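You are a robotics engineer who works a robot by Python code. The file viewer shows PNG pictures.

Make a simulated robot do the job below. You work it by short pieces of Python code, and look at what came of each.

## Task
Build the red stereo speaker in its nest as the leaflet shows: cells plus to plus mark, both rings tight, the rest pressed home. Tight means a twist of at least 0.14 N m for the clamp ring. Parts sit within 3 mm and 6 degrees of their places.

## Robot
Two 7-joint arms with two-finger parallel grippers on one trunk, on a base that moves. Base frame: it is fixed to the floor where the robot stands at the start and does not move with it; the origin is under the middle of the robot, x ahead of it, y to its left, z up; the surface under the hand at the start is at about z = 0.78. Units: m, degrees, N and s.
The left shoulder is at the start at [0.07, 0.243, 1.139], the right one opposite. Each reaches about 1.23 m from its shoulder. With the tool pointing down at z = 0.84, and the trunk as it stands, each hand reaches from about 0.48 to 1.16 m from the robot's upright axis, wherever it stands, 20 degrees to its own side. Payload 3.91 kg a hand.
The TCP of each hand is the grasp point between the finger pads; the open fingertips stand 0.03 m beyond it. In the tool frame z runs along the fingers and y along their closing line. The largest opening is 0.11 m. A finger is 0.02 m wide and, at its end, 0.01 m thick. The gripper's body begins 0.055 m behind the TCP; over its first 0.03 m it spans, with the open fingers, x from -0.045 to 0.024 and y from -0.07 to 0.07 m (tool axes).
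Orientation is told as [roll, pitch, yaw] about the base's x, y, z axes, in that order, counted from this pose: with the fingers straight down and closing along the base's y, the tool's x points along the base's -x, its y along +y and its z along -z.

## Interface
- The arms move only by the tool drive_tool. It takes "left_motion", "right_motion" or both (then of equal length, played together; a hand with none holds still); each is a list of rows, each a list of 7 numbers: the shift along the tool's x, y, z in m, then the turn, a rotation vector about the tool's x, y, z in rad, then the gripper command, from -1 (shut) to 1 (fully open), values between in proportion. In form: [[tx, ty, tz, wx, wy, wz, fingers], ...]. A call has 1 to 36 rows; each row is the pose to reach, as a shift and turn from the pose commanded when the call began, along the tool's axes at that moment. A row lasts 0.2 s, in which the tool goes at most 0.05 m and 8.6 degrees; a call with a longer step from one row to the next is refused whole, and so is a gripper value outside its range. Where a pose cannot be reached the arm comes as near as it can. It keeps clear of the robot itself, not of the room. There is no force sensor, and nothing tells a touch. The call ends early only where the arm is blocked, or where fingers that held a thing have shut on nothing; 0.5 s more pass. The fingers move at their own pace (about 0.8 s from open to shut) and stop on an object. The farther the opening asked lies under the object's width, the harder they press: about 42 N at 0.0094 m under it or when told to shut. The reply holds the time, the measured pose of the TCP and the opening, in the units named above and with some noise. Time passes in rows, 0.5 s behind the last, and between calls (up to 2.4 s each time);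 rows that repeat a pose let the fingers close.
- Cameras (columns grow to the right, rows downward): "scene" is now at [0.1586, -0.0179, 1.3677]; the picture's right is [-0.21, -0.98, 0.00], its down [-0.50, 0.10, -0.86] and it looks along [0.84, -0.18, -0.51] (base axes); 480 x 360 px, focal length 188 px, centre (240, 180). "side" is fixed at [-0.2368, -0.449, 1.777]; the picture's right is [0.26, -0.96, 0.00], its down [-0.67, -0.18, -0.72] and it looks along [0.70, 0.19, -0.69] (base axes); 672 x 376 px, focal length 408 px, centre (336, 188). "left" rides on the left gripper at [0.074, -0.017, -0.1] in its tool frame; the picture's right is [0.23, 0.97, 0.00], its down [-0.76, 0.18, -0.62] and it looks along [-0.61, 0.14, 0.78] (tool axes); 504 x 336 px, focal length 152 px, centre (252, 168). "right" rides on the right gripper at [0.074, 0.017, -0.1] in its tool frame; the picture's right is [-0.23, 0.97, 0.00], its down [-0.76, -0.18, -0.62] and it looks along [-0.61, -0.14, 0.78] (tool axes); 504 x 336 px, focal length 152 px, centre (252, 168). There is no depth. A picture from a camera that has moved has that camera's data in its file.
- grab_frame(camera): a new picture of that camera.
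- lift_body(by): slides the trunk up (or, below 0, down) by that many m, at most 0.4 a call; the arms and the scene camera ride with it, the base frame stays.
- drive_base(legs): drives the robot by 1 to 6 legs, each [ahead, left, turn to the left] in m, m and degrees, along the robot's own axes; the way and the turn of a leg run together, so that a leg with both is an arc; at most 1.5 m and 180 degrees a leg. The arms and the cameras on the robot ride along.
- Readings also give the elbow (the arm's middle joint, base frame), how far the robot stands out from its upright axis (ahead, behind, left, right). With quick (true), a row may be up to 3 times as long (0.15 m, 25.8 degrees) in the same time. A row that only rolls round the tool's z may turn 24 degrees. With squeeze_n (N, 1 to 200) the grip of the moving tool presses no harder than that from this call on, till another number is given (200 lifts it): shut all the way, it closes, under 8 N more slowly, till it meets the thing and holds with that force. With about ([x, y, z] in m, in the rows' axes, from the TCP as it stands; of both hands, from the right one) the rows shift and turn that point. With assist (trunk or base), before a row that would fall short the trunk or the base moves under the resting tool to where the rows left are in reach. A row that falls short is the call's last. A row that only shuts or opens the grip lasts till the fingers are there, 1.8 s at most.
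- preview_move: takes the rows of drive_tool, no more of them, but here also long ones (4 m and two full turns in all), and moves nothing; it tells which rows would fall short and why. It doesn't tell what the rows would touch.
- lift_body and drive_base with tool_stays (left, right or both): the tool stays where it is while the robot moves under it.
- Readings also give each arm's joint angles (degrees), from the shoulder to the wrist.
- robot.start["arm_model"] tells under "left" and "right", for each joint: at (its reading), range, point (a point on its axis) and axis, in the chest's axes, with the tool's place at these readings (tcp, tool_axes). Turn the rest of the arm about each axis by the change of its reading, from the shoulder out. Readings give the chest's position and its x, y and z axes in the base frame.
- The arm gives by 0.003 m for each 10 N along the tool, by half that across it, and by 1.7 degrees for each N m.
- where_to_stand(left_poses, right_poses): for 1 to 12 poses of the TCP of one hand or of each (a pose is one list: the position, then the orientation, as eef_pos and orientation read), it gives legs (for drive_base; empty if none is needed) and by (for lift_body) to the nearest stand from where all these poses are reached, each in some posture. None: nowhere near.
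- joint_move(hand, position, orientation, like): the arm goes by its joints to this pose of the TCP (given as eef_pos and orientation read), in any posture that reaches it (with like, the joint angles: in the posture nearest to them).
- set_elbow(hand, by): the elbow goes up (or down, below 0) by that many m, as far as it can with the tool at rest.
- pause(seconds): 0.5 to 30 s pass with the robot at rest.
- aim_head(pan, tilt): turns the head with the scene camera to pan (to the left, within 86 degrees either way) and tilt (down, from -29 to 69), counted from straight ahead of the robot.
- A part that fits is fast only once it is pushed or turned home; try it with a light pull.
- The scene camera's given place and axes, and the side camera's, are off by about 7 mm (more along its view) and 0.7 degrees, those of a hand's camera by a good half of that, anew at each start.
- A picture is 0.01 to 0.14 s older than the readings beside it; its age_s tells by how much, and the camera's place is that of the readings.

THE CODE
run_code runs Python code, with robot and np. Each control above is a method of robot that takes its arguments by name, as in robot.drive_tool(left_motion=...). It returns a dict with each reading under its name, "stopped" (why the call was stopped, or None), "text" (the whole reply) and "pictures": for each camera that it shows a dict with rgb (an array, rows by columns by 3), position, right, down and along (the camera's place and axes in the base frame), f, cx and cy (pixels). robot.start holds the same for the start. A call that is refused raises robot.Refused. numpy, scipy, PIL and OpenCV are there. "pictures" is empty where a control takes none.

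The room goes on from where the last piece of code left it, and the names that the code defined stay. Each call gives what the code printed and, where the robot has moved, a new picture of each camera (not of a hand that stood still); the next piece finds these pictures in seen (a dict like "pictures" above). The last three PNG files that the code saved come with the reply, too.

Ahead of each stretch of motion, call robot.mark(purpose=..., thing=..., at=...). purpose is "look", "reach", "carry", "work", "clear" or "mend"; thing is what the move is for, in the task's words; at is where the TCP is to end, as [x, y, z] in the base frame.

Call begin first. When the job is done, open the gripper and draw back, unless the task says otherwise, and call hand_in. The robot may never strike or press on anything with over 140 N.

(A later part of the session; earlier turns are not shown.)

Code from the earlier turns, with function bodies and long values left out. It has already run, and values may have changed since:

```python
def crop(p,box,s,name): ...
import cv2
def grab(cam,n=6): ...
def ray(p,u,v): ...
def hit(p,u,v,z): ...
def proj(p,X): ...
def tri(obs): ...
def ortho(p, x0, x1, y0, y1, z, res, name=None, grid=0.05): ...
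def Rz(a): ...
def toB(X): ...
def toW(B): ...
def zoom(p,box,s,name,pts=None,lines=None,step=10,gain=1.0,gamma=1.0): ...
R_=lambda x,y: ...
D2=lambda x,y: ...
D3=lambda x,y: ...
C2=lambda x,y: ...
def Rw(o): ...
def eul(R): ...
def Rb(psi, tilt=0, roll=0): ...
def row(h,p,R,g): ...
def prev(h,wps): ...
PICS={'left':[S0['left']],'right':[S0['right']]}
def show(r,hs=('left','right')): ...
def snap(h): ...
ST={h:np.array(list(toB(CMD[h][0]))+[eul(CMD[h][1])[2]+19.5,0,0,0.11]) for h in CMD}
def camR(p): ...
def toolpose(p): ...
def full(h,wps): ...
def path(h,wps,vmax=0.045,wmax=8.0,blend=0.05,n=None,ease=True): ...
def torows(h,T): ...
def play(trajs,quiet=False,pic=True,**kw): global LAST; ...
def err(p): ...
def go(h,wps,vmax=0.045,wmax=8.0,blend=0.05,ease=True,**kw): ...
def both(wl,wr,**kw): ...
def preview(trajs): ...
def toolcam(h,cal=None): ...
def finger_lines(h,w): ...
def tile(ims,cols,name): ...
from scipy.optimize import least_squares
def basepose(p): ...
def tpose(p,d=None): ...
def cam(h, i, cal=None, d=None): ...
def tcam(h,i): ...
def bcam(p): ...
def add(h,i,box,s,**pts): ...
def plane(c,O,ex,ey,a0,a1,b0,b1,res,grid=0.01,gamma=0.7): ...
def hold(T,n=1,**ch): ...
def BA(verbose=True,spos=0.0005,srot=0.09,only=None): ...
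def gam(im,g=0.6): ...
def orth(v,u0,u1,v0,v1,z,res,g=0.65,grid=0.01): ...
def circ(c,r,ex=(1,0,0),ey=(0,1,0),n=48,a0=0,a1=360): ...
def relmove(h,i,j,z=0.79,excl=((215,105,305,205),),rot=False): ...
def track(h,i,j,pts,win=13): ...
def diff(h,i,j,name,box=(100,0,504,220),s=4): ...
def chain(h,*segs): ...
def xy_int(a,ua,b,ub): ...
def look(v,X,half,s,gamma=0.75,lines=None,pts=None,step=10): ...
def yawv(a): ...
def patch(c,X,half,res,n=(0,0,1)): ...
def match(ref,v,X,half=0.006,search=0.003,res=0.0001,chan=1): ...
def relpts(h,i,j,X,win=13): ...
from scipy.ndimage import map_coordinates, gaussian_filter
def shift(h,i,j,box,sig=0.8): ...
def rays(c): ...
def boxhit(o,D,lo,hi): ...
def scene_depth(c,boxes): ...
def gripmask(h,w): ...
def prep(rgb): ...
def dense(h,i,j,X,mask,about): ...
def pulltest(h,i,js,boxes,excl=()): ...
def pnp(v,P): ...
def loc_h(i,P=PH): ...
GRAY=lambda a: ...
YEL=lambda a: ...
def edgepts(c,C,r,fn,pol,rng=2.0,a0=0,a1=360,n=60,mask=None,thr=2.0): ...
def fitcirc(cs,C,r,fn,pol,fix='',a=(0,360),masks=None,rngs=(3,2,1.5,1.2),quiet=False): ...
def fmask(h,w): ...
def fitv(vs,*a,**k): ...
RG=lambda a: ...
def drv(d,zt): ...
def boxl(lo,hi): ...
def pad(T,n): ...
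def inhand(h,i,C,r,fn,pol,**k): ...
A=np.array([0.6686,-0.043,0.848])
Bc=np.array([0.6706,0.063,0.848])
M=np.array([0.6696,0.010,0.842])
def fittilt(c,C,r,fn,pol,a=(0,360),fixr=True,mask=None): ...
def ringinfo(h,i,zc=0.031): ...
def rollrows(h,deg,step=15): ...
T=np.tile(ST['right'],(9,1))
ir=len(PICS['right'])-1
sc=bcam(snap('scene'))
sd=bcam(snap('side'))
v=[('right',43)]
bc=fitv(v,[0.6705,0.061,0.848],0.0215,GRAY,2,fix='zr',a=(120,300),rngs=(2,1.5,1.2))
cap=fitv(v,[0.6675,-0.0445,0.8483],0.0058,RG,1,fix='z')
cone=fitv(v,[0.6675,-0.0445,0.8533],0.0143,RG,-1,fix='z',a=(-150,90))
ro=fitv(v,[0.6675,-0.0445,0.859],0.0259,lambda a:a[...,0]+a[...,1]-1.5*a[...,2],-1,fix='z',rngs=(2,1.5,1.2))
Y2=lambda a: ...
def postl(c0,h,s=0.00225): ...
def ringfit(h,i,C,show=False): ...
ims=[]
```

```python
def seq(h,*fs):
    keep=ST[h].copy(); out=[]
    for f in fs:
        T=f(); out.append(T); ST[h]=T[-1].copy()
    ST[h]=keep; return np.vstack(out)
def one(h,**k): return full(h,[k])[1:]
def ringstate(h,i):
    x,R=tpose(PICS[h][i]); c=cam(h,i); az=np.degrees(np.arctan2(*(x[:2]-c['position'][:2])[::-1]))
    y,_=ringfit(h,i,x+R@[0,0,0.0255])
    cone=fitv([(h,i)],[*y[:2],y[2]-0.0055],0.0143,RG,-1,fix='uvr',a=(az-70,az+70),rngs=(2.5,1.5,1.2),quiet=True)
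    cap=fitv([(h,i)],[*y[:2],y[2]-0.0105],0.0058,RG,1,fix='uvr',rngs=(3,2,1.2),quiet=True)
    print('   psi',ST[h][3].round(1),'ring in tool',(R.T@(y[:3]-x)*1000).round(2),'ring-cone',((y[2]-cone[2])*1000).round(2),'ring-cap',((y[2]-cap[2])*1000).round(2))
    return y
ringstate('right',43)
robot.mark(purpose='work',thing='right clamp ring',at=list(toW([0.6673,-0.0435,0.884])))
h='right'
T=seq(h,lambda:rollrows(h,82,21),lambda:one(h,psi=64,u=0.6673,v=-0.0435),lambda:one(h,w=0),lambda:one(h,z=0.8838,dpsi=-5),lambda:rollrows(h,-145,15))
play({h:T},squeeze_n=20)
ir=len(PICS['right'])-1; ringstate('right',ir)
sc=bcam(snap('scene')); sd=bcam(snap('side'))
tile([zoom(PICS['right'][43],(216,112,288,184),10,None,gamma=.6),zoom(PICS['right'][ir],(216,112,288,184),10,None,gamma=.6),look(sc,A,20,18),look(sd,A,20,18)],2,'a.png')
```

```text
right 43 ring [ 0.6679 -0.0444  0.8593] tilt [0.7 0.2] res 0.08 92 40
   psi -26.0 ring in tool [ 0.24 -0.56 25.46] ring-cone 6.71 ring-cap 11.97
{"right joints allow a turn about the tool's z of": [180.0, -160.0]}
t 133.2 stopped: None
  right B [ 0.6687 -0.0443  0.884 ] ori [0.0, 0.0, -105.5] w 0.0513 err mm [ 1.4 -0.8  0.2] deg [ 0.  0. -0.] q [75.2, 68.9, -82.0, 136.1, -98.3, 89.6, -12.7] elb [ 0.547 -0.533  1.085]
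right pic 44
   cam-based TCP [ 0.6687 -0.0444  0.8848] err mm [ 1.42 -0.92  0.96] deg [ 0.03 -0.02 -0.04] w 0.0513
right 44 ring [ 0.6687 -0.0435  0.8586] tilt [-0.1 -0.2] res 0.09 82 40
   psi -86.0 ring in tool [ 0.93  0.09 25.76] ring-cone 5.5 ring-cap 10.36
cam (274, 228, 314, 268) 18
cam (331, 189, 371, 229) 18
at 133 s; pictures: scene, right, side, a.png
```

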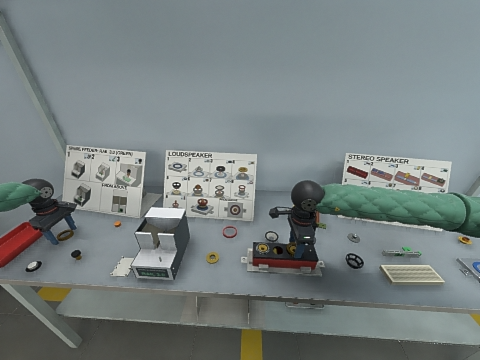

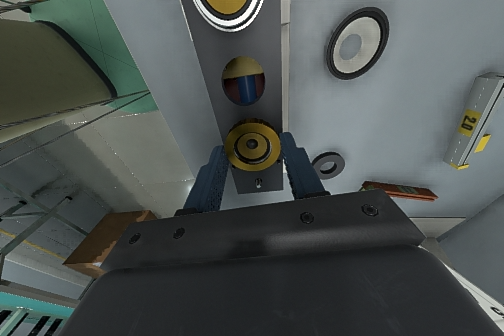

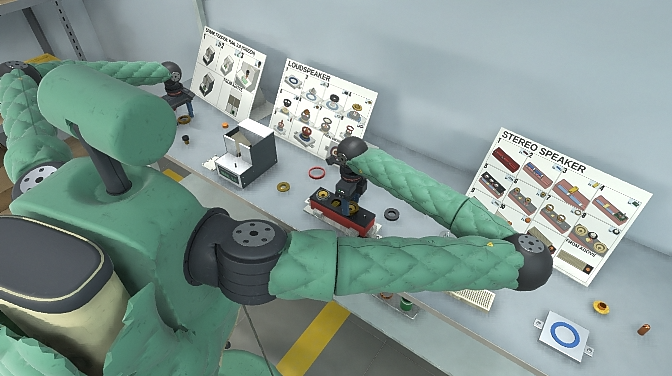

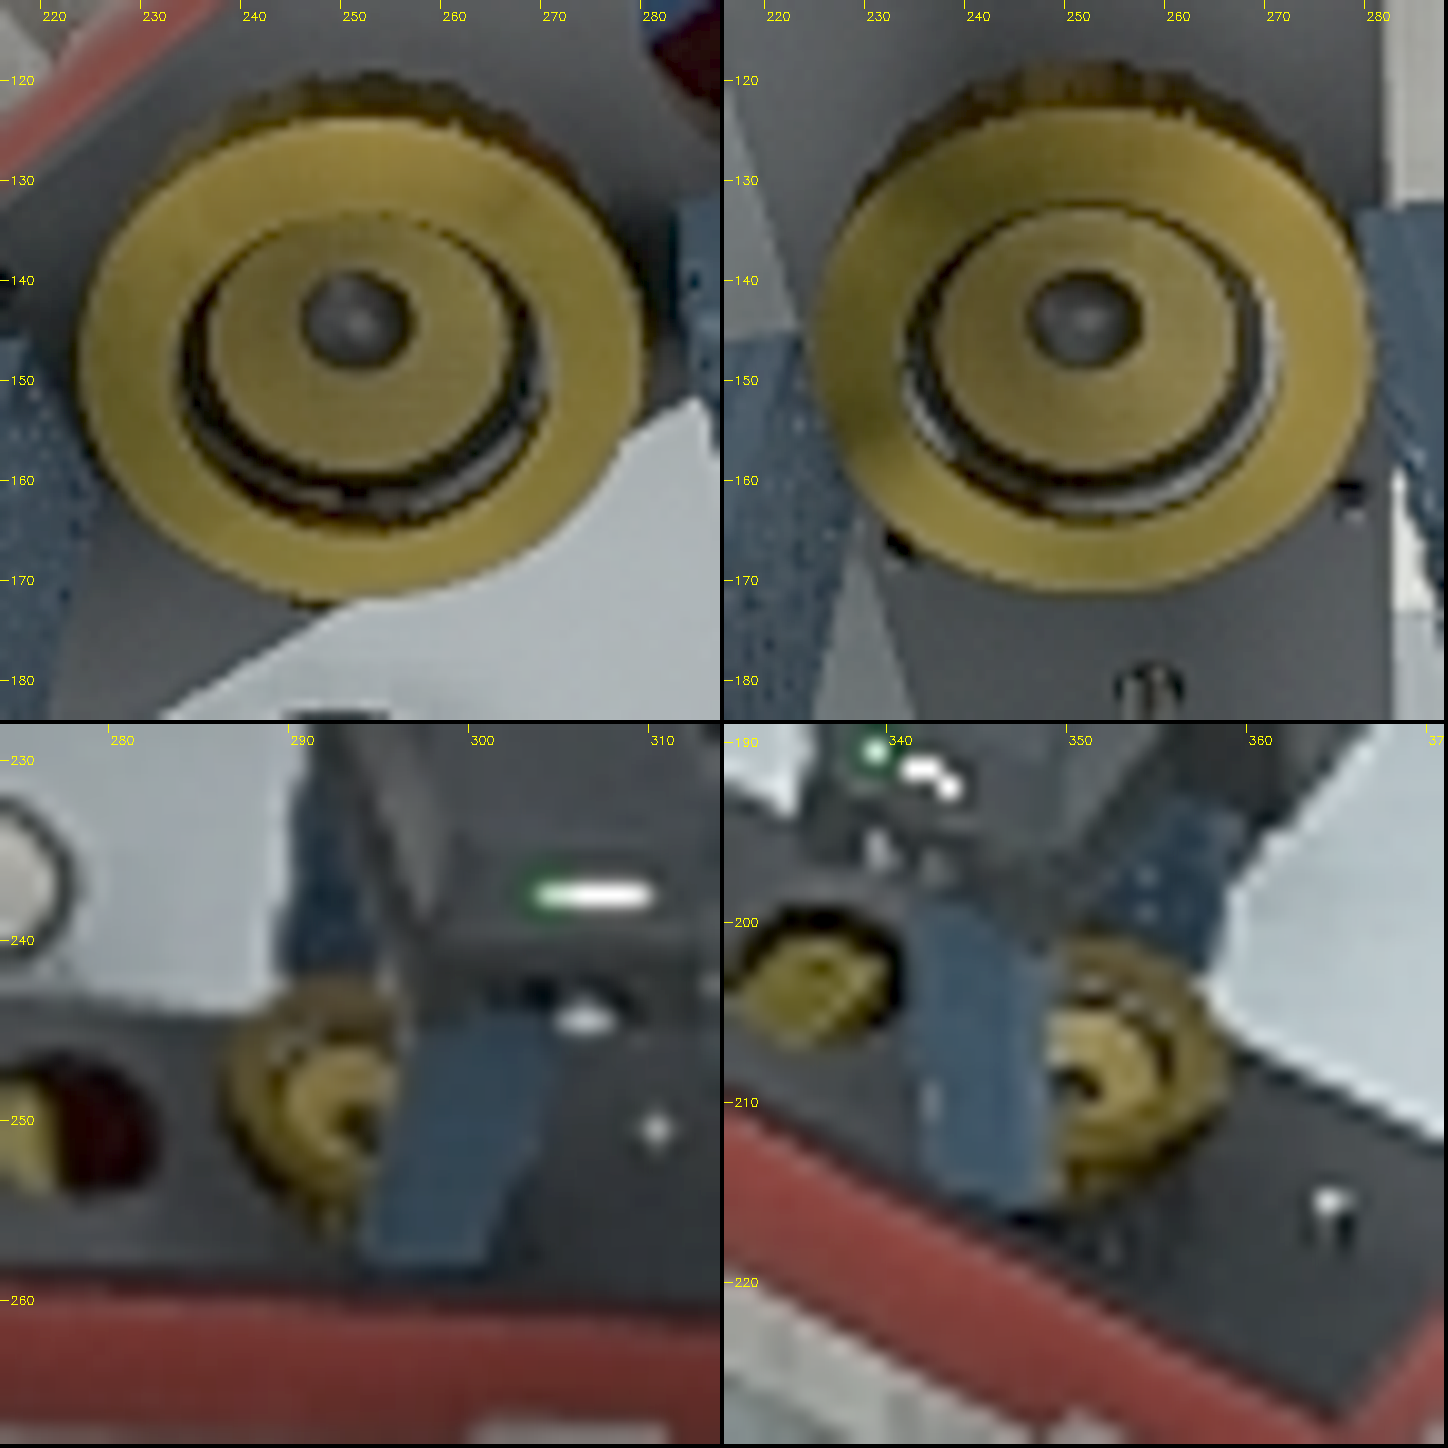

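```python
robot.mark(purpose='work',thing='right clamp ring',at=list(toW([0.6675,-0.0437,0.883])))
T=seq(h,lambda:one(h,z=0.8828,u=0.6675,v=-0.0437,dpsi=-5),lambda:rollrows(h,-120,15))
play({h:T})
ir=len(PICS['right'])-1; ringstate('right',ir)
sc=bcam(snap('scene')); sd=bcam(snap('side'))
tile([zoom(PICS['right'][ir-1],(216,112,288,184),10,None,gamma=.6),zoom(PICS['right'][ir],(216,112,288,184),10,None,gamma=.6),look(sc,A,20,18),look(sd,A,20,18)],2,'a.png')
```

```text
{"right joints allow a turn about the tool's z of": [60.0, -280.0]}
t 135.6 stopped: None
  right B [ 0.6682 -0.0429  0.8838] ori [0.1, 0.1, 129.4] w 0.0513 err mm [0.7 0.8 1. ] deg [-0.14 -0.03 -0.1 ] q [72.6, 68.7, -79.2, 136.1, -98.8, 90.6, 112.3] elb [ 0.548 -0.534  1.075]
right pic 45
   cam-based TCP [ 0.6662 -0.0421  0.8837] err mm [-1.27  1.59  0.86] deg [-0.12 -0.14 -0.13] w 0.0513
right 45 ring [ 0.6675 -0.0425  0.8568] tilt [-1.5 -1.9] res 0.14 84 40
   psi -211.0 ring in tool [ 0.26 -0.26 26.97] ring-cone 4.76 ring-cap 9.61
cam (274, 228, 314, 268) 18
cam (331, 189, 371, 229) 18
at 136 s; pictures: scene, right, side, a.png
```

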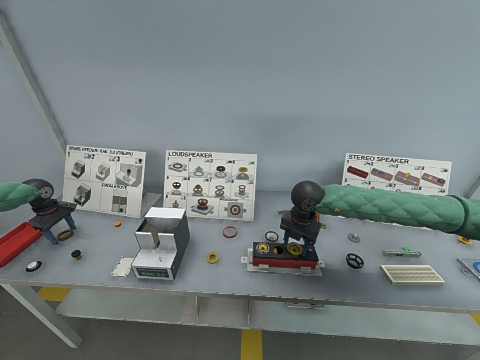

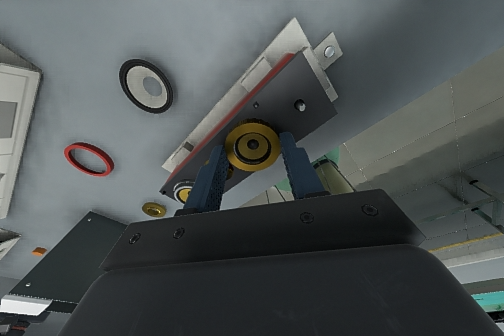

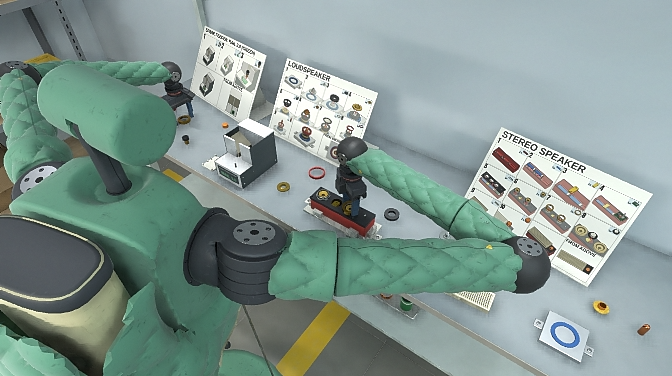

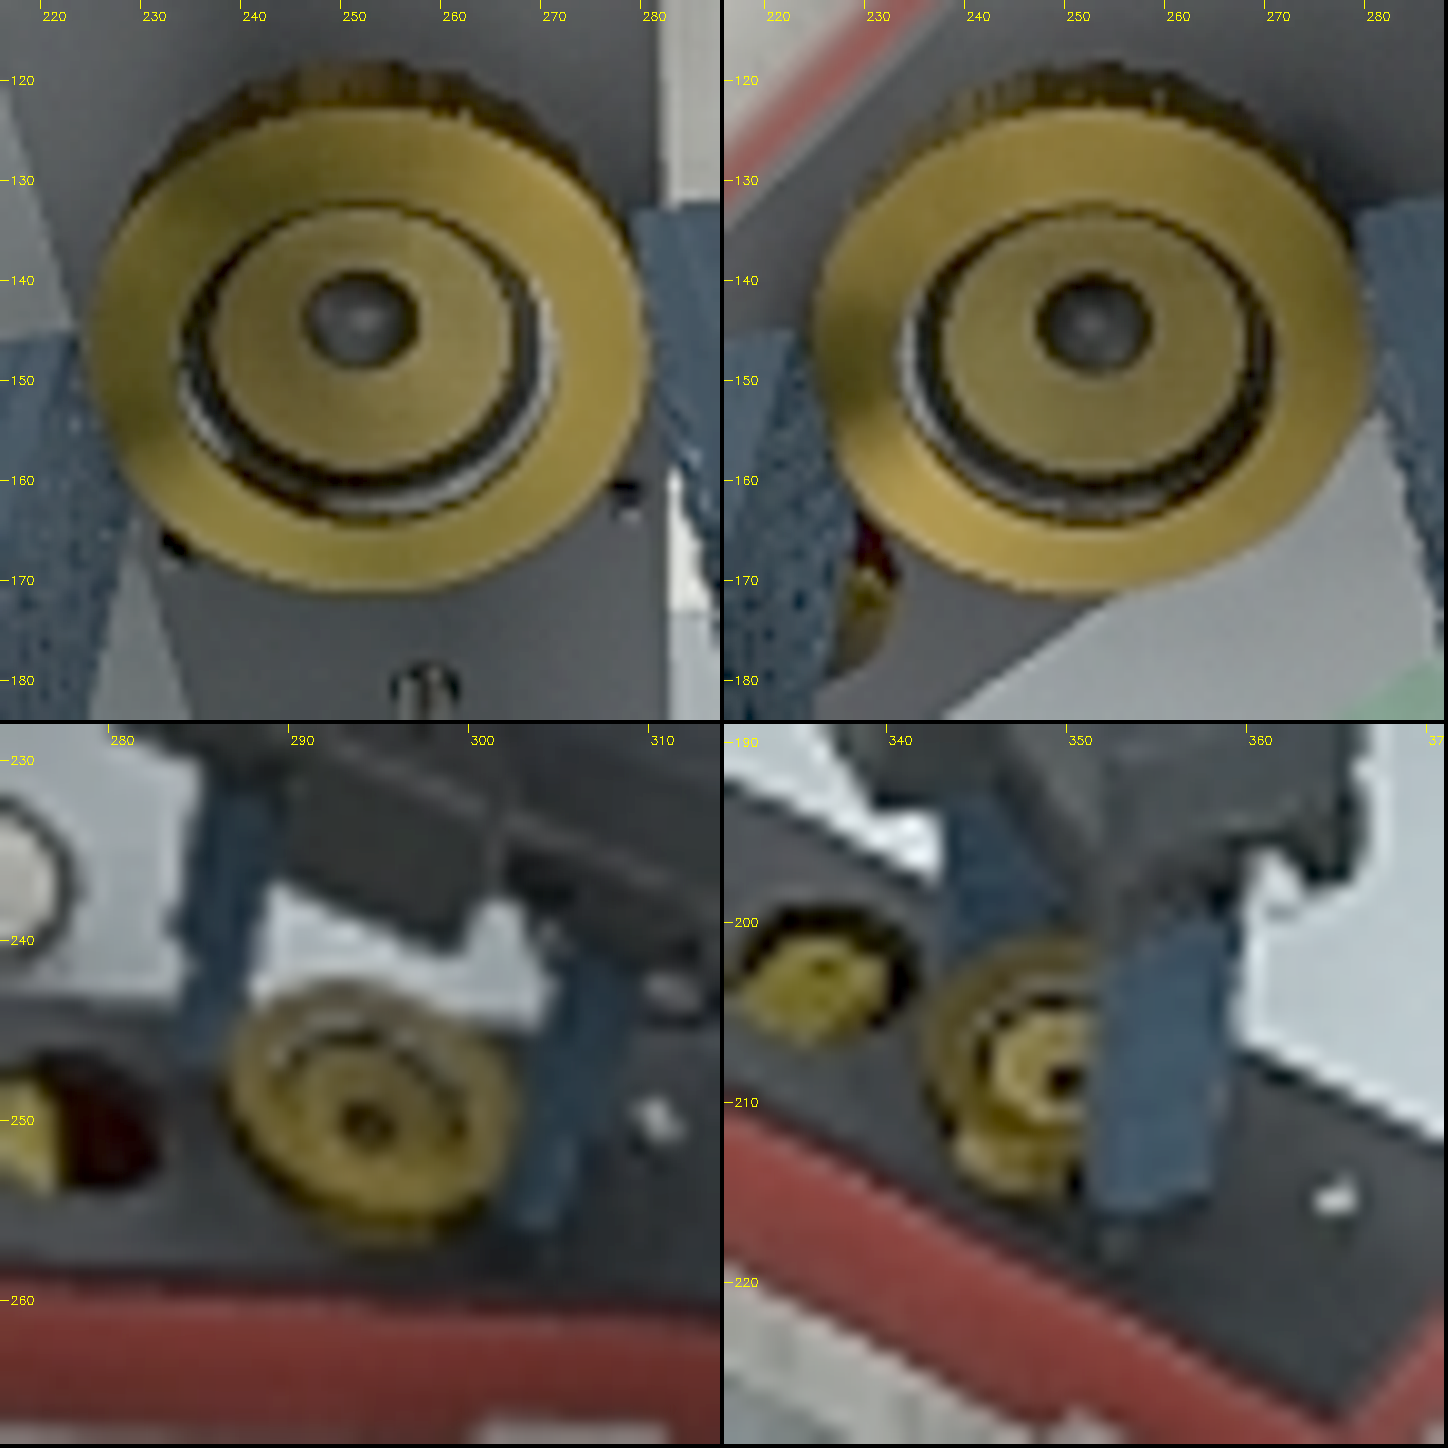

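```python
def knurl(h,i,zb=0.0355):
    # radial profile of the ring's lower edge on the camera side, against tool angle
    c=tcam(h,i); a=np.radians(np.arange(-45,45,0.25))+(0.226 if h=='right' else -0.226); r=np.arange(0.021,0.030,0.0001)
    Rr,Aa=np.meshgrid(r,a,indexing='ij'); W=np.stack([Rr*np.cos(Aa),Rr*np.sin(Aa),0*Rr+zb],-1); uv=proj(c,W).astype(np.float32)-.5
    im=cv2.remap(c['rgb'],uv[...,0],uv[...,1],cv2.INTER_CUBIC); im=cv2.resize(gam(im,0.5),None,fx=3,fy=1.6,interpolation=cv2.INTER_CUBIC)
    for k in range(0,im.shape[1],120): im[:8,k]=255
    return im
robot.mark(purpose='work',thing='right clamp ring',at=list(toW([0.6675,-0.0437,0.883])))
T=seq(h,lambda:one(h,z=0.8824,dpsi=-5),lambda:rollrows(h,-48,15))
play({h:T})
ir=len(PICS['right'])-1; ringstate('right',ir)
tile([knurl('right',i) for i in (43,44,45,ir)]+[zoom(PICS['right'][ir],(216,112,288,184),10,None,gamma=.6)],1,'a.png')
```

```text
{"right joints allow a turn about the tool's z of": [0.0, -330.0]}
t 137.1 stopped: None
  right B [ 0.6686 -0.0428  0.8837] ori [0.1, 0.2, 76.2] w 0.0513 err mm [1.1 0.9 1.3] deg [-0.21  0.08 -0.3 ] q [70.4, 68.4, -76.8, 136.0, -99.0, 91.5, 165.3] elb [ 0.546 -0.53   1.071]
right pic 46
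   cam-based TCP [ 0.6679 -0.0433  0.8827] err mm [0.42 0.37 0.31] deg [-0.2   0.14 -0.25] w 0.0513
right 46 ring [ 0.6684 -0.0439  0.8575] tilt [-0.2 -0.1] res 0.1 83 40
   psi -264.0 ring in tool [ 0.79 -0.01 25.74] ring-cone 5.47 ring-cap 10.62
at 137 s; pictures: scene, right, side
```

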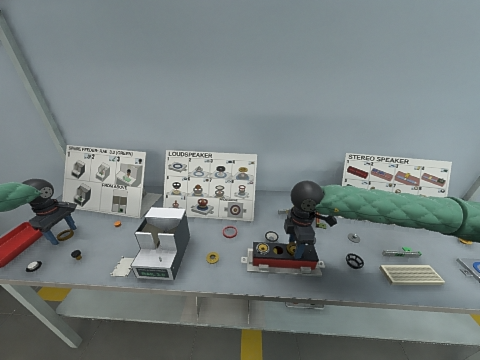

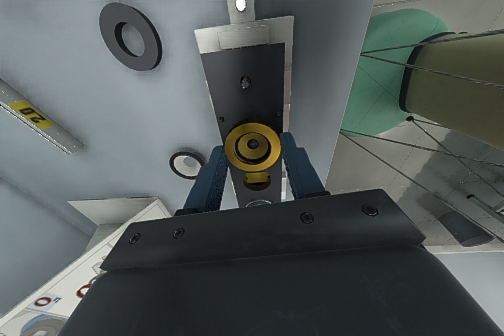

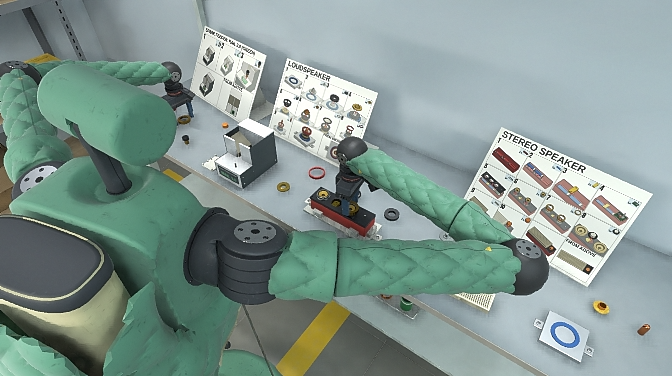

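```python
tile([knurl('right',i) for i in (43,44,45,46)]+[zoom(PICS['right'][46],(216,112,288,184),10,None,gamma=.6)],1,'b.png')
print(ST)
```

```text
{'left': array([ 0.7478,  0.8507,  0.8124, 85.    ,  0.    ,  0.    ,  0.068 ]), 'right': array([   0.6675,   -0.0437,    0.8824, -264.    ,    0.    ,    0.    ,    0.    ])}
at 137 s; pictures: none, as the robot has not moved
```

```python
import os
print(os.getcwd(), [(f,os.path.getsize(f)) for f in os.listdir('.') if f.endswith('.png')])
tile([knurl('right',i) for i in (43,44,45,46)],1,'k1.png')
zoom(PICS['right'][46],(216,112,288,184),10,'k2.png',gamma=.6);
```

```text
/workdir/runs/start0 [('leaf.png', 1206158), ('a.png', 628712), ('c.png', 1219210), ('h.png', 745795), ('scene.png', 994608), ('d.png', 336112), ('side.png', 1235223), ('b.png', 628712)]
at 137 s; pictures: k1.png, k2.png
```

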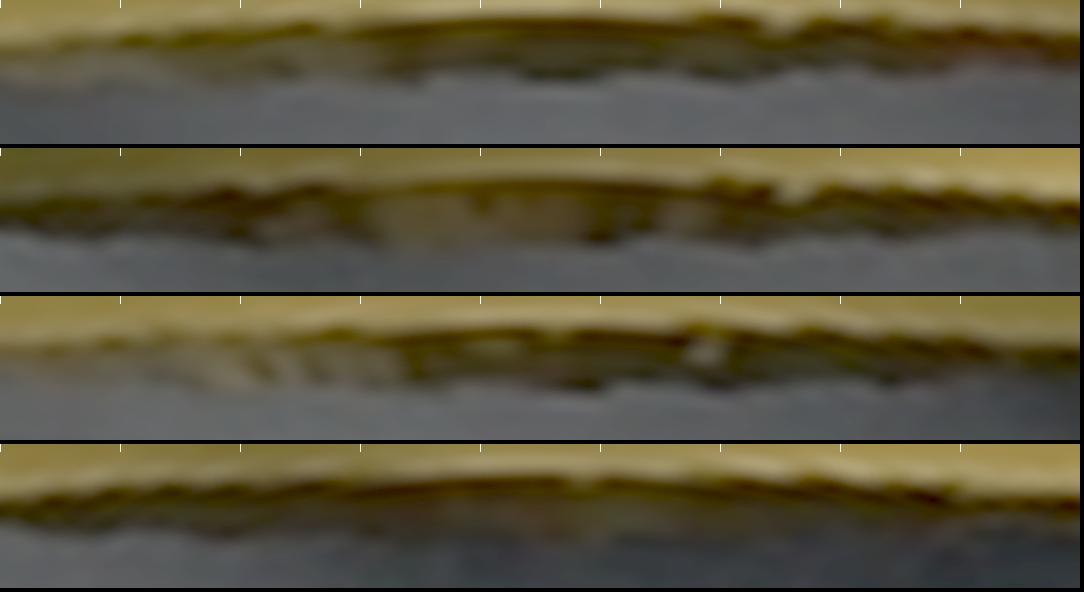

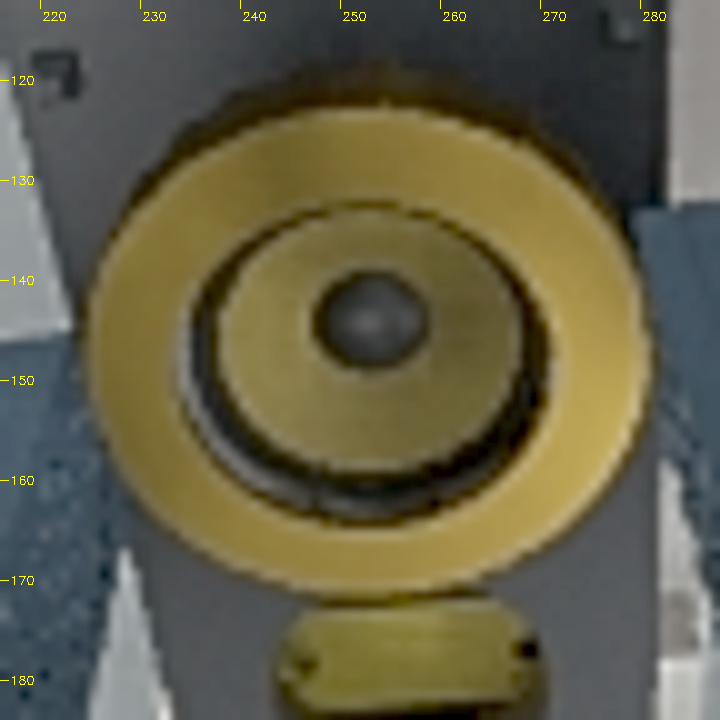

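```python
def lineedge(c,P0,P1,fn,pol,rng=3,n=40,mask=None,out=None):
    im=gaussian_filter(fn(c['rgb'].astype(float)),0.5)
    P=np.linspace(P0,P1,n); q=proj(c,P); qo=proj(c,P+np.array(out)*0.001)
    t=q[-1]-q[0]; N=np.array([t[1],-t[0]])/np.linalg.norm(t); N*=np.sign((qo-q)[0]@N)
    s=np.arange(-rng,rng+.01,0.05); Q=q[:,None]+s[None,:,None]*N-.5
    v=map_coordinates(im,[Q[...,1],Q[...,0]],order=3,mode='nearest'); g=np.gradient(v,0.05,axis=1)*pol
    k=g.argmax(1); ok=(k>1)&(k<len(s)-2)&(g.max(1)>4)&(q[:,1]>3)&(q[:,0]>3)&(q[:,0]<500)
    if mask is not None: ok&=~mask[np.clip(q[:,1].astype(int),0,335),np.clip(q[:,0].astype(int),0,503)]
    return (q+s[k][:,None]*N)[ok]
def bwidth(h,i,v0,v1,uc=0.6685):
    c=cam(h,i); mk=fmask(h,PICS[h][i]['w']); out=[]
    for sg in (1,-1):
        f=lambda v:[uc+0.019*(v+0.0435)+sg*0.03,v,0.8438]
        E=lineedge(c,f(v0),f(v1),GRAY,1,3,60,mk,[sg,0,0]); X=np.array([hit(c,*q,0.8438) for q in E])
        o=least_squares(lambda p:(p[0]+p[1]*(X[:,1]-(v0+v1)/2)-X[:,0])*1000,[uc+sg*.03,0.02],loss='cauchy',f_scale=0.2); out.append(o.x)
    w=out[0][0]-out[1][0]; H=(c['position'][2]-0.8438)*0.06/w; x,R=tpose(PICS[h][i])
    print(h,i,'width',(w*1000).round(2),'baffle below tcp',((H-(c['position'][2]-x[2]))*1000).round(2),'yaw',np.degrees([out[0][1],out[1][1]]).round(2),'centre',((out[0][0]+out[1][0])/2).round(4))
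bwidth('right',44,-0.01,0.05); bwidth('right',46,-0.112,-0.08); bwidth('left',25,-0.105,-0.07)
```

```text
right 44 width 59.88 baffle below tcp 40.86 yaw [1.14 1.04] centre 0.6698
right 46 width 59.66 baffle below tcp 40.18 yaw [0.95 1.27] centre 0.6672
left 25 width 59.43 baffle below tcp 23.15 yaw [1.11 1.14] centre 0.6673
at 137 s; pictures: none, as the robot has not moved
```

```python
robot.mark(purpose='work',thing='right clamp ring',at=list(toW([0.6675,-0.0437,0.882])))
T=seq(h,lambda:one(h,w=0.06),lambda:rollrows(h,328,23.5),lambda:one(h,w=0),lambda:one(h,z=0.8812,dpsi=-5),lambda:rollrows(h,-149,17))
print(len(T))
play({h:T})
ir=len(PICS['right'])-1; ringstate('right',ir); bwidth('right',ir,-0.01,0.05)
tile([knurl('right',i) for i in (44,ir)]+[zoom(PICS['right'][ir],(216,112,288,184),10,None,gamma=.6)],1,'k3.png')
```

```text
28
{"right joints allow a turn about the tool's z of": [180.0, -160.0]}
t 144.5 stopped: None
  right B [ 0.6685 -0.0436  0.8799] ori [-0.1, -0.1, -109.4] w 0.0507 err mm [ 1.   0.1 -1.3] deg [-0.1  0.1  0.1] q [74.6, 68.8, -81.7, 136.0, -98.6, 89.6, -8.8] elb [ 0.546 -0.534  1.083]
right pic 47
   cam-based TCP [ 0.6683 -0.043   0.8827] err mm [0.76 0.71 1.52] deg [-0.24  0.04 -0.09] w 0.0507
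right 47 ring [ 0.6684 -0.0435  0.8575] tilt [0.3 0. ] res 0.1 81 37
   psi -90.0 ring in tool [-0.17 -0.01 23.73] ring-cone 4.0 ring-cap 8.78
right 47 width 59.97 baffle below tcp 37.53 yaw [1.38 1.35] centre 0.6698
at 145 s; pictures: scene, right, side
```

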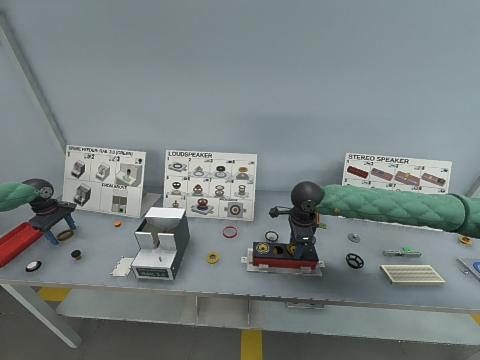

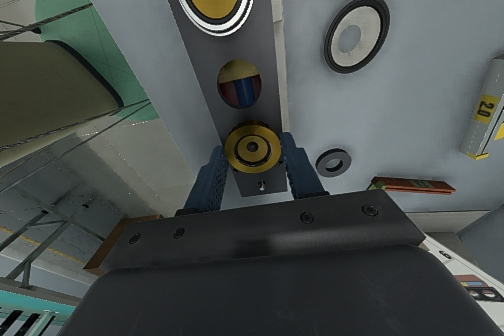

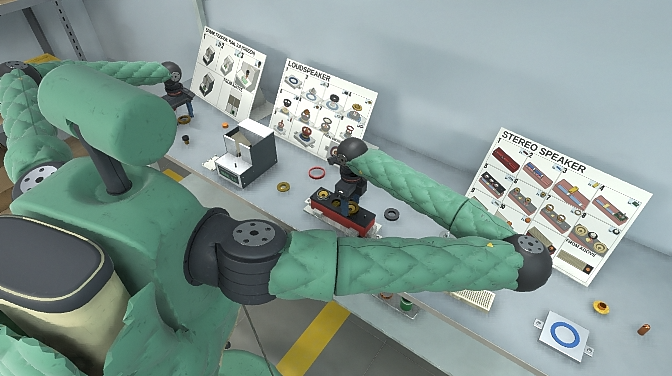

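```python
def steps(h,ds):
    T=np.tile(ST[h],(len(ds),1)); T[:,3]+=np.cumsum(ds); return T
robot.mark(purpose='work',thing='right clamp ring',at=list(toW([0.6675,-0.0437,0.8812])))
play({h:steps(h,-np.array([7,15,15,15,15,15,15,15,14,12,8,4]))})
ir=len(PICS['right'])-1; ringstate('right',ir); bwidth('right',ir,-0.112,-0.08)
tile([knurl('right',i,0.0335) for i in (47,ir)],1,'k1.png')
sc=bcam(snap('scene')); sd=bcam(snap('side'))
tile([zoom(PICS['right'][ir-1],(216,112,288,184),10,None,gamma=.6),zoom(PICS['right'][ir],(216,112,288,184),10,None,gamma=.6),look(sc,A,20,18),look(sd,A,20,18)],2,'a.png')
```

```text
{"right joints allow a turn about the tool's z of": [30.0, -310.0]}
t 147.3 stopped: None
  right B [ 0.668  -0.0438  0.8801] ori [0.1, 0.1, 101.0] w 0.0506 err mm [ 0.5 -0.1 -1.1] deg [-0.14  0.04  0.5 ] q [71.2, 68.7, -78.1, 136.1, -99.1, 90.7, 140.6] elb [ 0.545 -0.53   1.072]
right pic 48
   cam-based TCP [ 0.6679 -0.0442  0.8809] err mm [ 0.45 -0.55 -0.26] deg [ 0.03 -0.    0.36] w 0.0506
right 48 ring [ 0.6679 -0.0439  0.8561] tilt [-0.  -0.8] res 0.11 80 38
   psi -240.0 ring in tool [-0.22 -0.12 24.37] ring-cone 4.1 ring-cap 8.96
right 48 width 59.84 baffle below tcp 37.02 yaw [1.52 1.75] centre 0.6665
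cam (274, 228, 314, 268) 18
cam (331, 189, 371, 229) 18
at 147 s; pictures: scene, right, side, k1.png, a.png
```

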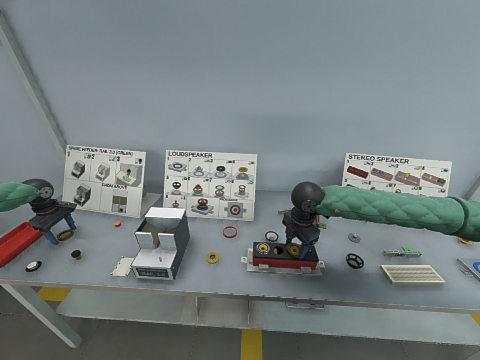

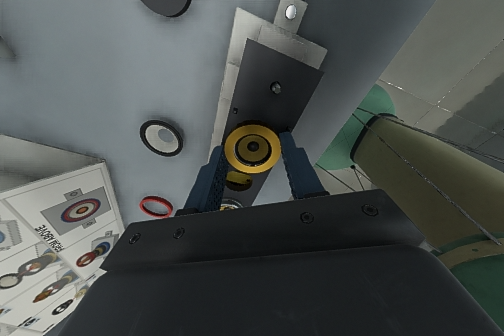

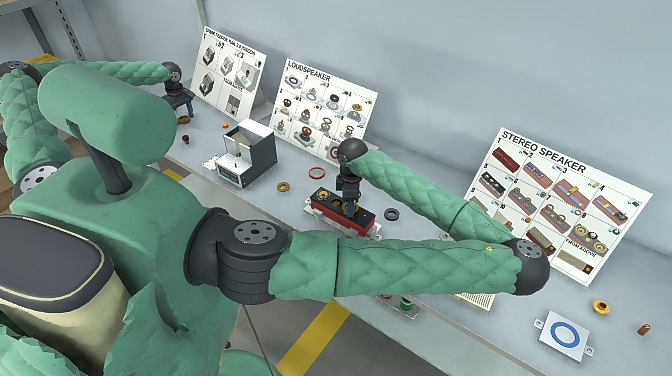

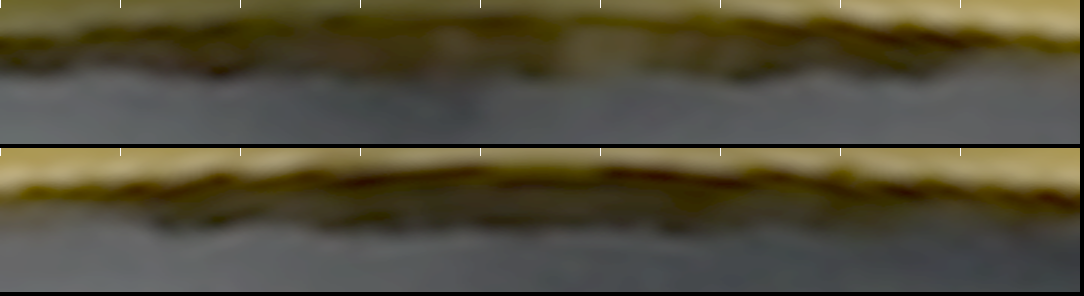

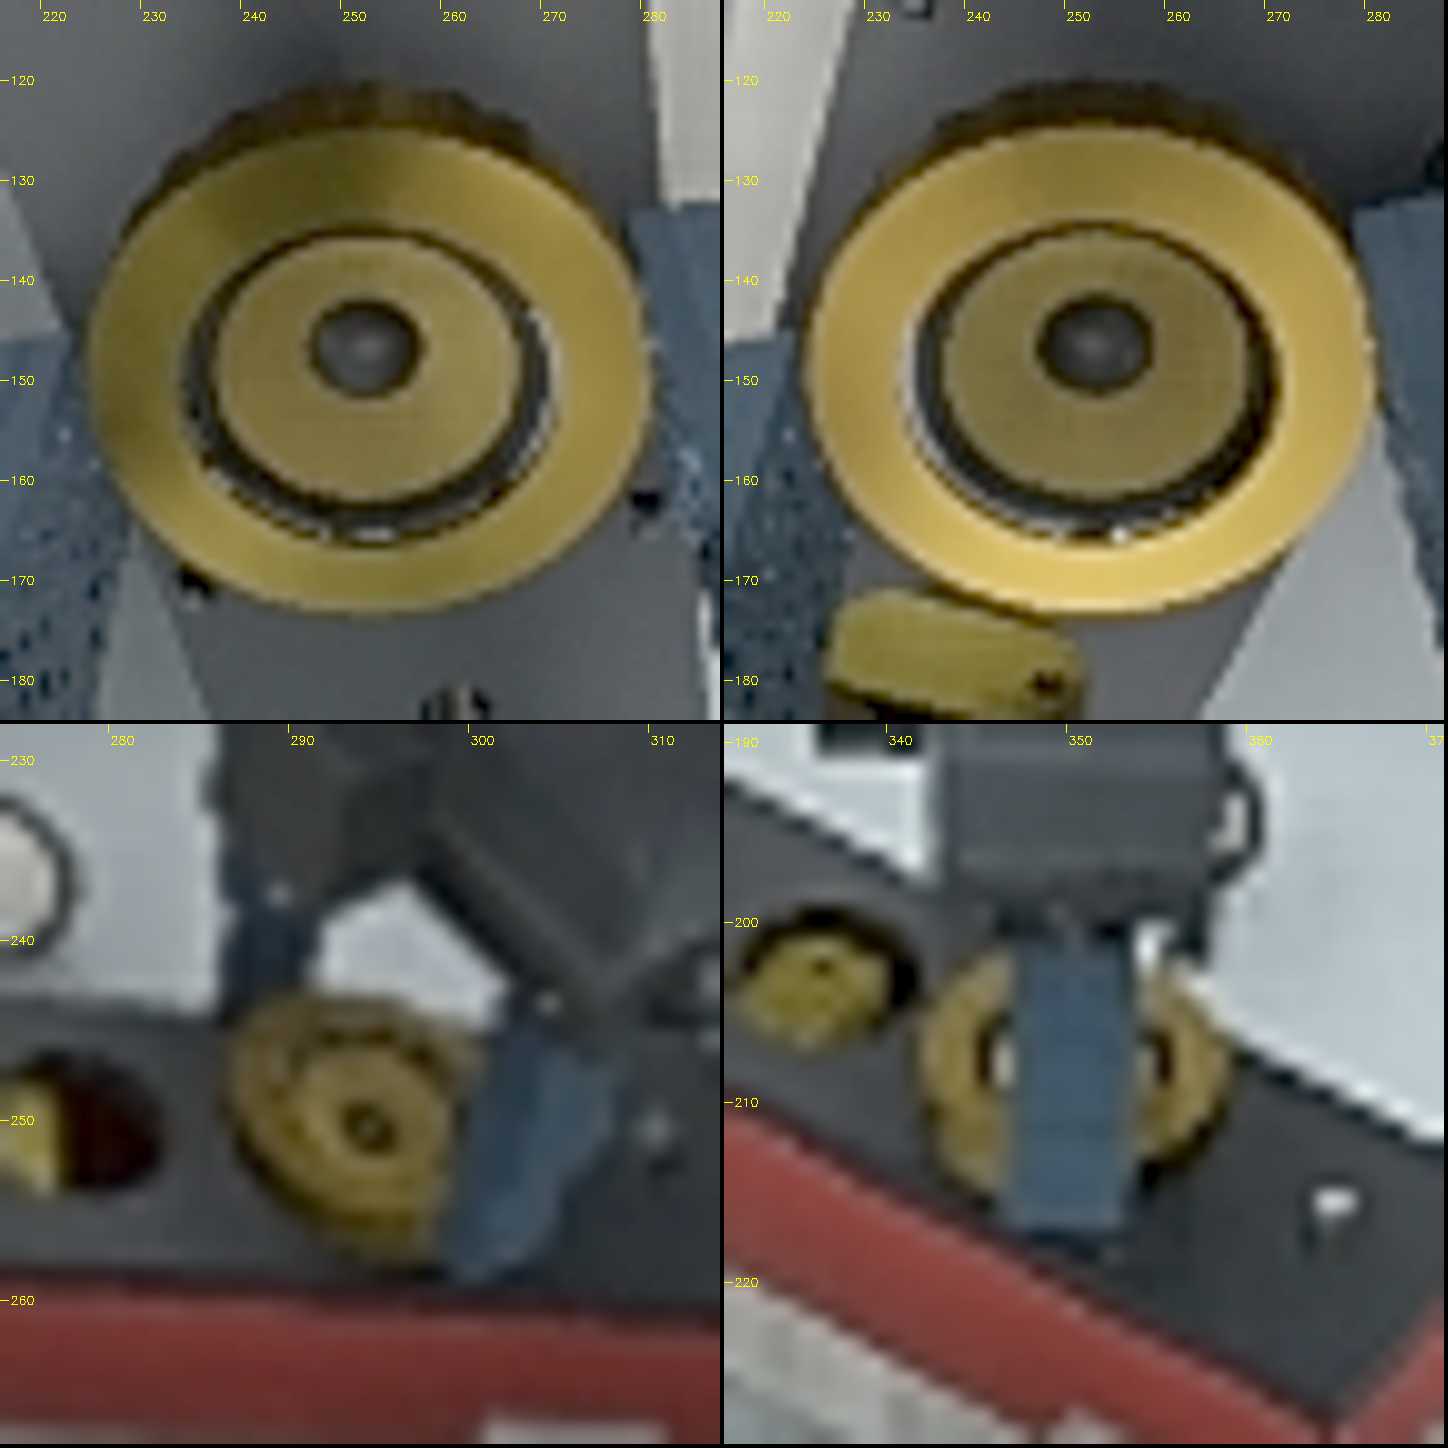

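```python
def relrot(h,i,j,z=0.779,excl=((205,105,305,205),),box=None):
    a,b=[cv2.GaussianBlur(cv2.cvtColor(gam(PICS[h][k]['rgb'],0.7),cv2.COLOR_RGB2GRAY).astype(np.float32),(0,0),0.7) for k in (i,j)]
    return a,b
robot.mark(purpose='work',thing='right clamp ring',at=list(toW([0.6675,-0.0437,0.8812])))
play({h:steps(h,-np.array([3,3,2.]))})
ir=len(PICS['right'])-1; ringstate('right',ir); bwidth('right',ir,-0.112,-0.08)
tile([knurl('right',i,0.0335) for i in (47,48,ir)],1,'k1.png')
tile([zoom(PICS['right'][ir-1],(216,112,288,184),10,None,gamma=.6),zoom(PICS['right'][ir],(216,112,288,184),10,None,gamma=.6)],2,'a.png')
```

```text
{"right joints allow a turn about the tool's z of": [20.0, -320.0]}
t 148.6 stopped: None
  right B [ 0.6678 -0.0436  0.8803] ori [0.0, 0.4, 93.3] w 0.0513 err mm [ 0.3  0.1 -0.9] deg [-0.37 -0.15  0.8 ] q [70.8, 68.6, -77.6, 136.1, -99.3, 91.1, 148.4] elb [ 0.549 -0.53   1.072]
right pic 49
   cam-based TCP [ 0.6672 -0.0431  0.8812] err mm [-0.29  0.63  0.04] deg [-0.18 -0.11  0.74] w 0.0513
right 49 ring [ 0.6677 -0.0436  0.8563] tilt [-0.2 -0.7] res 0.1 81 39
   psi -248.0 ring in tool [ 0.11 -0.1  24.39] ring-cone 4.18 ring-cap 9.31
right 49 width 59.9 baffle below tcp 37.12 yaw [1.37 1.61] centre 0.6664
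at 149 s; pictures: scene, right, side, k1.png, a.png
```

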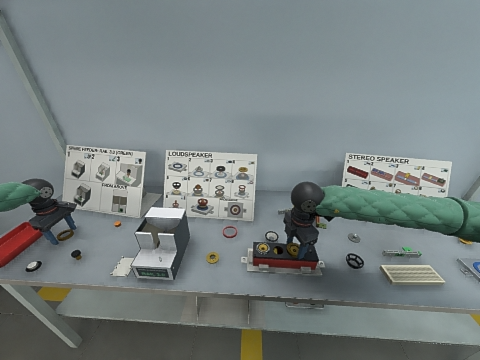

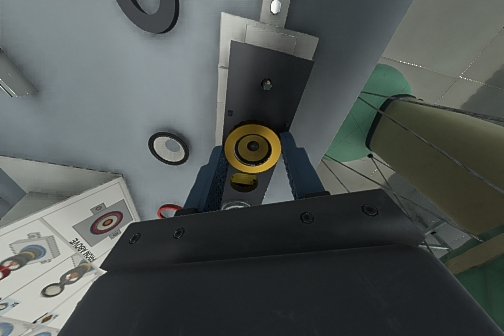

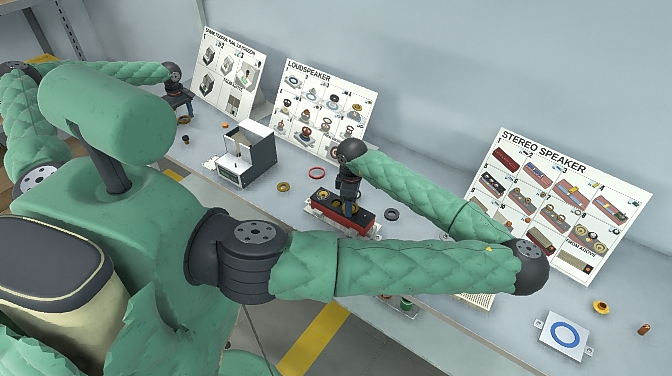

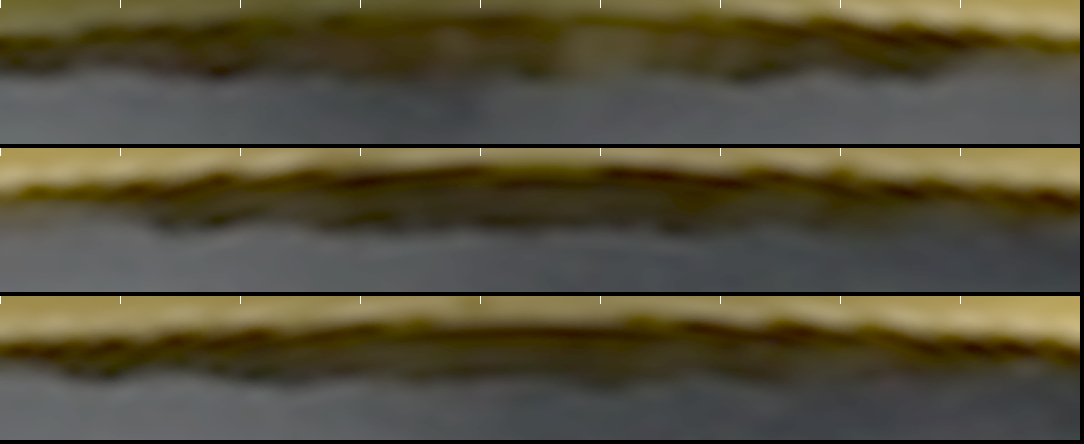

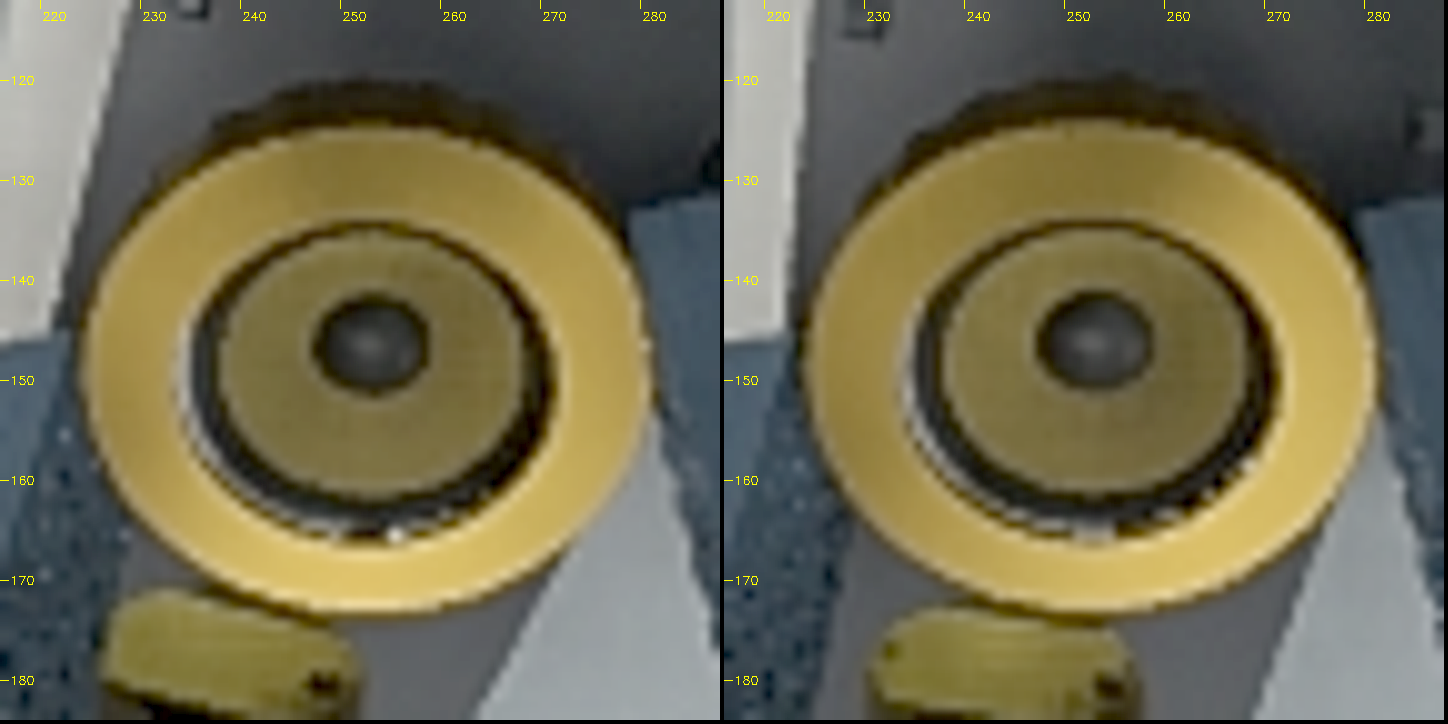

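```python
robot.mark(purpose='reach',thing='left clamp ring',at=list(toW([0.7489,0.8504,0.8168])))
TL=seq('left',lambda:one('left',du=0.0011,dv=-0.0003,z=0.8168),lambda:one('left',w=0))
TR=seq('right',lambda:one('right'),lambda:one('right',w=0.064))
play({'left':TL,'right':TR},squeeze_n=20)
il,ir=len(PICS['left'])-1,len(PICS['right'])-1
inhand('left',il,[0,0,0.026],0.0175,YEL,1,fix='z'); inhand('left',il,[0,0,0.026],0.0175,YEL,1,fix='u'); inhand('left',il,[0,0,0.026],0.026,YEL,-1,fix='z',a=(110,250))
sc=bcam(snap('scene')); sd=bcam(snap('side'))
G=np.array([0.645,-0.429,0.795])
c1=dict(sd); c2=dict(sc)
ims=[orth(('right',k),0.59,0.70,-0.535,-0.325,0.795,0.0003) for k in (30,36,43)]+[ortho(sd,0.59,0.70,-0.535,-0.325,0.795,0.0003,None,0.01)]
tile(ims,2,'a.png')
tile([look(sd,G,40,9),look(sc,G,40,9),look(('right',43),G,40,9),zoom(PICS['right'][37],(325,0,445,60),6,None,gamma=.75)],2,'b.png')
```

```text
{"left joints allow a turn about the tool's z of": [260.0, -80.0], "right joints allow a turn about the tool's z of": [20.0, -320.0]}
t 150.9 stopped: None
  left B [0.7484 0.8521 0.8148] ori [0.2, 0.2, 65.5] w 0.0513 err mm [-0.5  1.7 -2. ] deg [-0.18  0.22 -0.  ] q [100.8, 59.5, -120.1, 83.3, 98.3, -69.8, 91.5] elb [0.267 0.865 1.176]
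  right B [ 0.669  -0.0442  0.8796] ori [0.1, 0.3, 92.7] w 0.0642 err mm [ 1.5 -0.5 -1.6] deg [-0.32 -0.02  0.2 ] q [70.8, 68.5, -77.6, 136.0, -99.2, 91.2, 148.8] elb [ 0.549 -0.53   1.072]
left pic 34
   cam-based TCP [0.7489 0.8533 0.8161] err mm [ 0.04  2.85 -0.73] deg [-0.27  0.14 -0.05] w 0.0513
right pic 50
   cam-based TCP [ 0.6686 -0.0448  0.8822] err mm [ 1.09 -1.11  1.01] deg [-0.36 -0.11  0.26] w 0.0642
circle [0.0005 0.0001 0.026  0.0175] n [60] med res mm 0.15
circle [0.     0.0002 0.0269 0.0176] n [60] med res mm 0.15
circle [0.0003 0.0005 0.026  0.0261] n [60] med res mm 0.1
cam (421, 245, 501, 325) 9
cam (371, 229, 451, 309) 9
('right', 43) (69, 182, 149, 262) 9
at 151 s; pictures: scene, right, left, side, a.png, b.png
```

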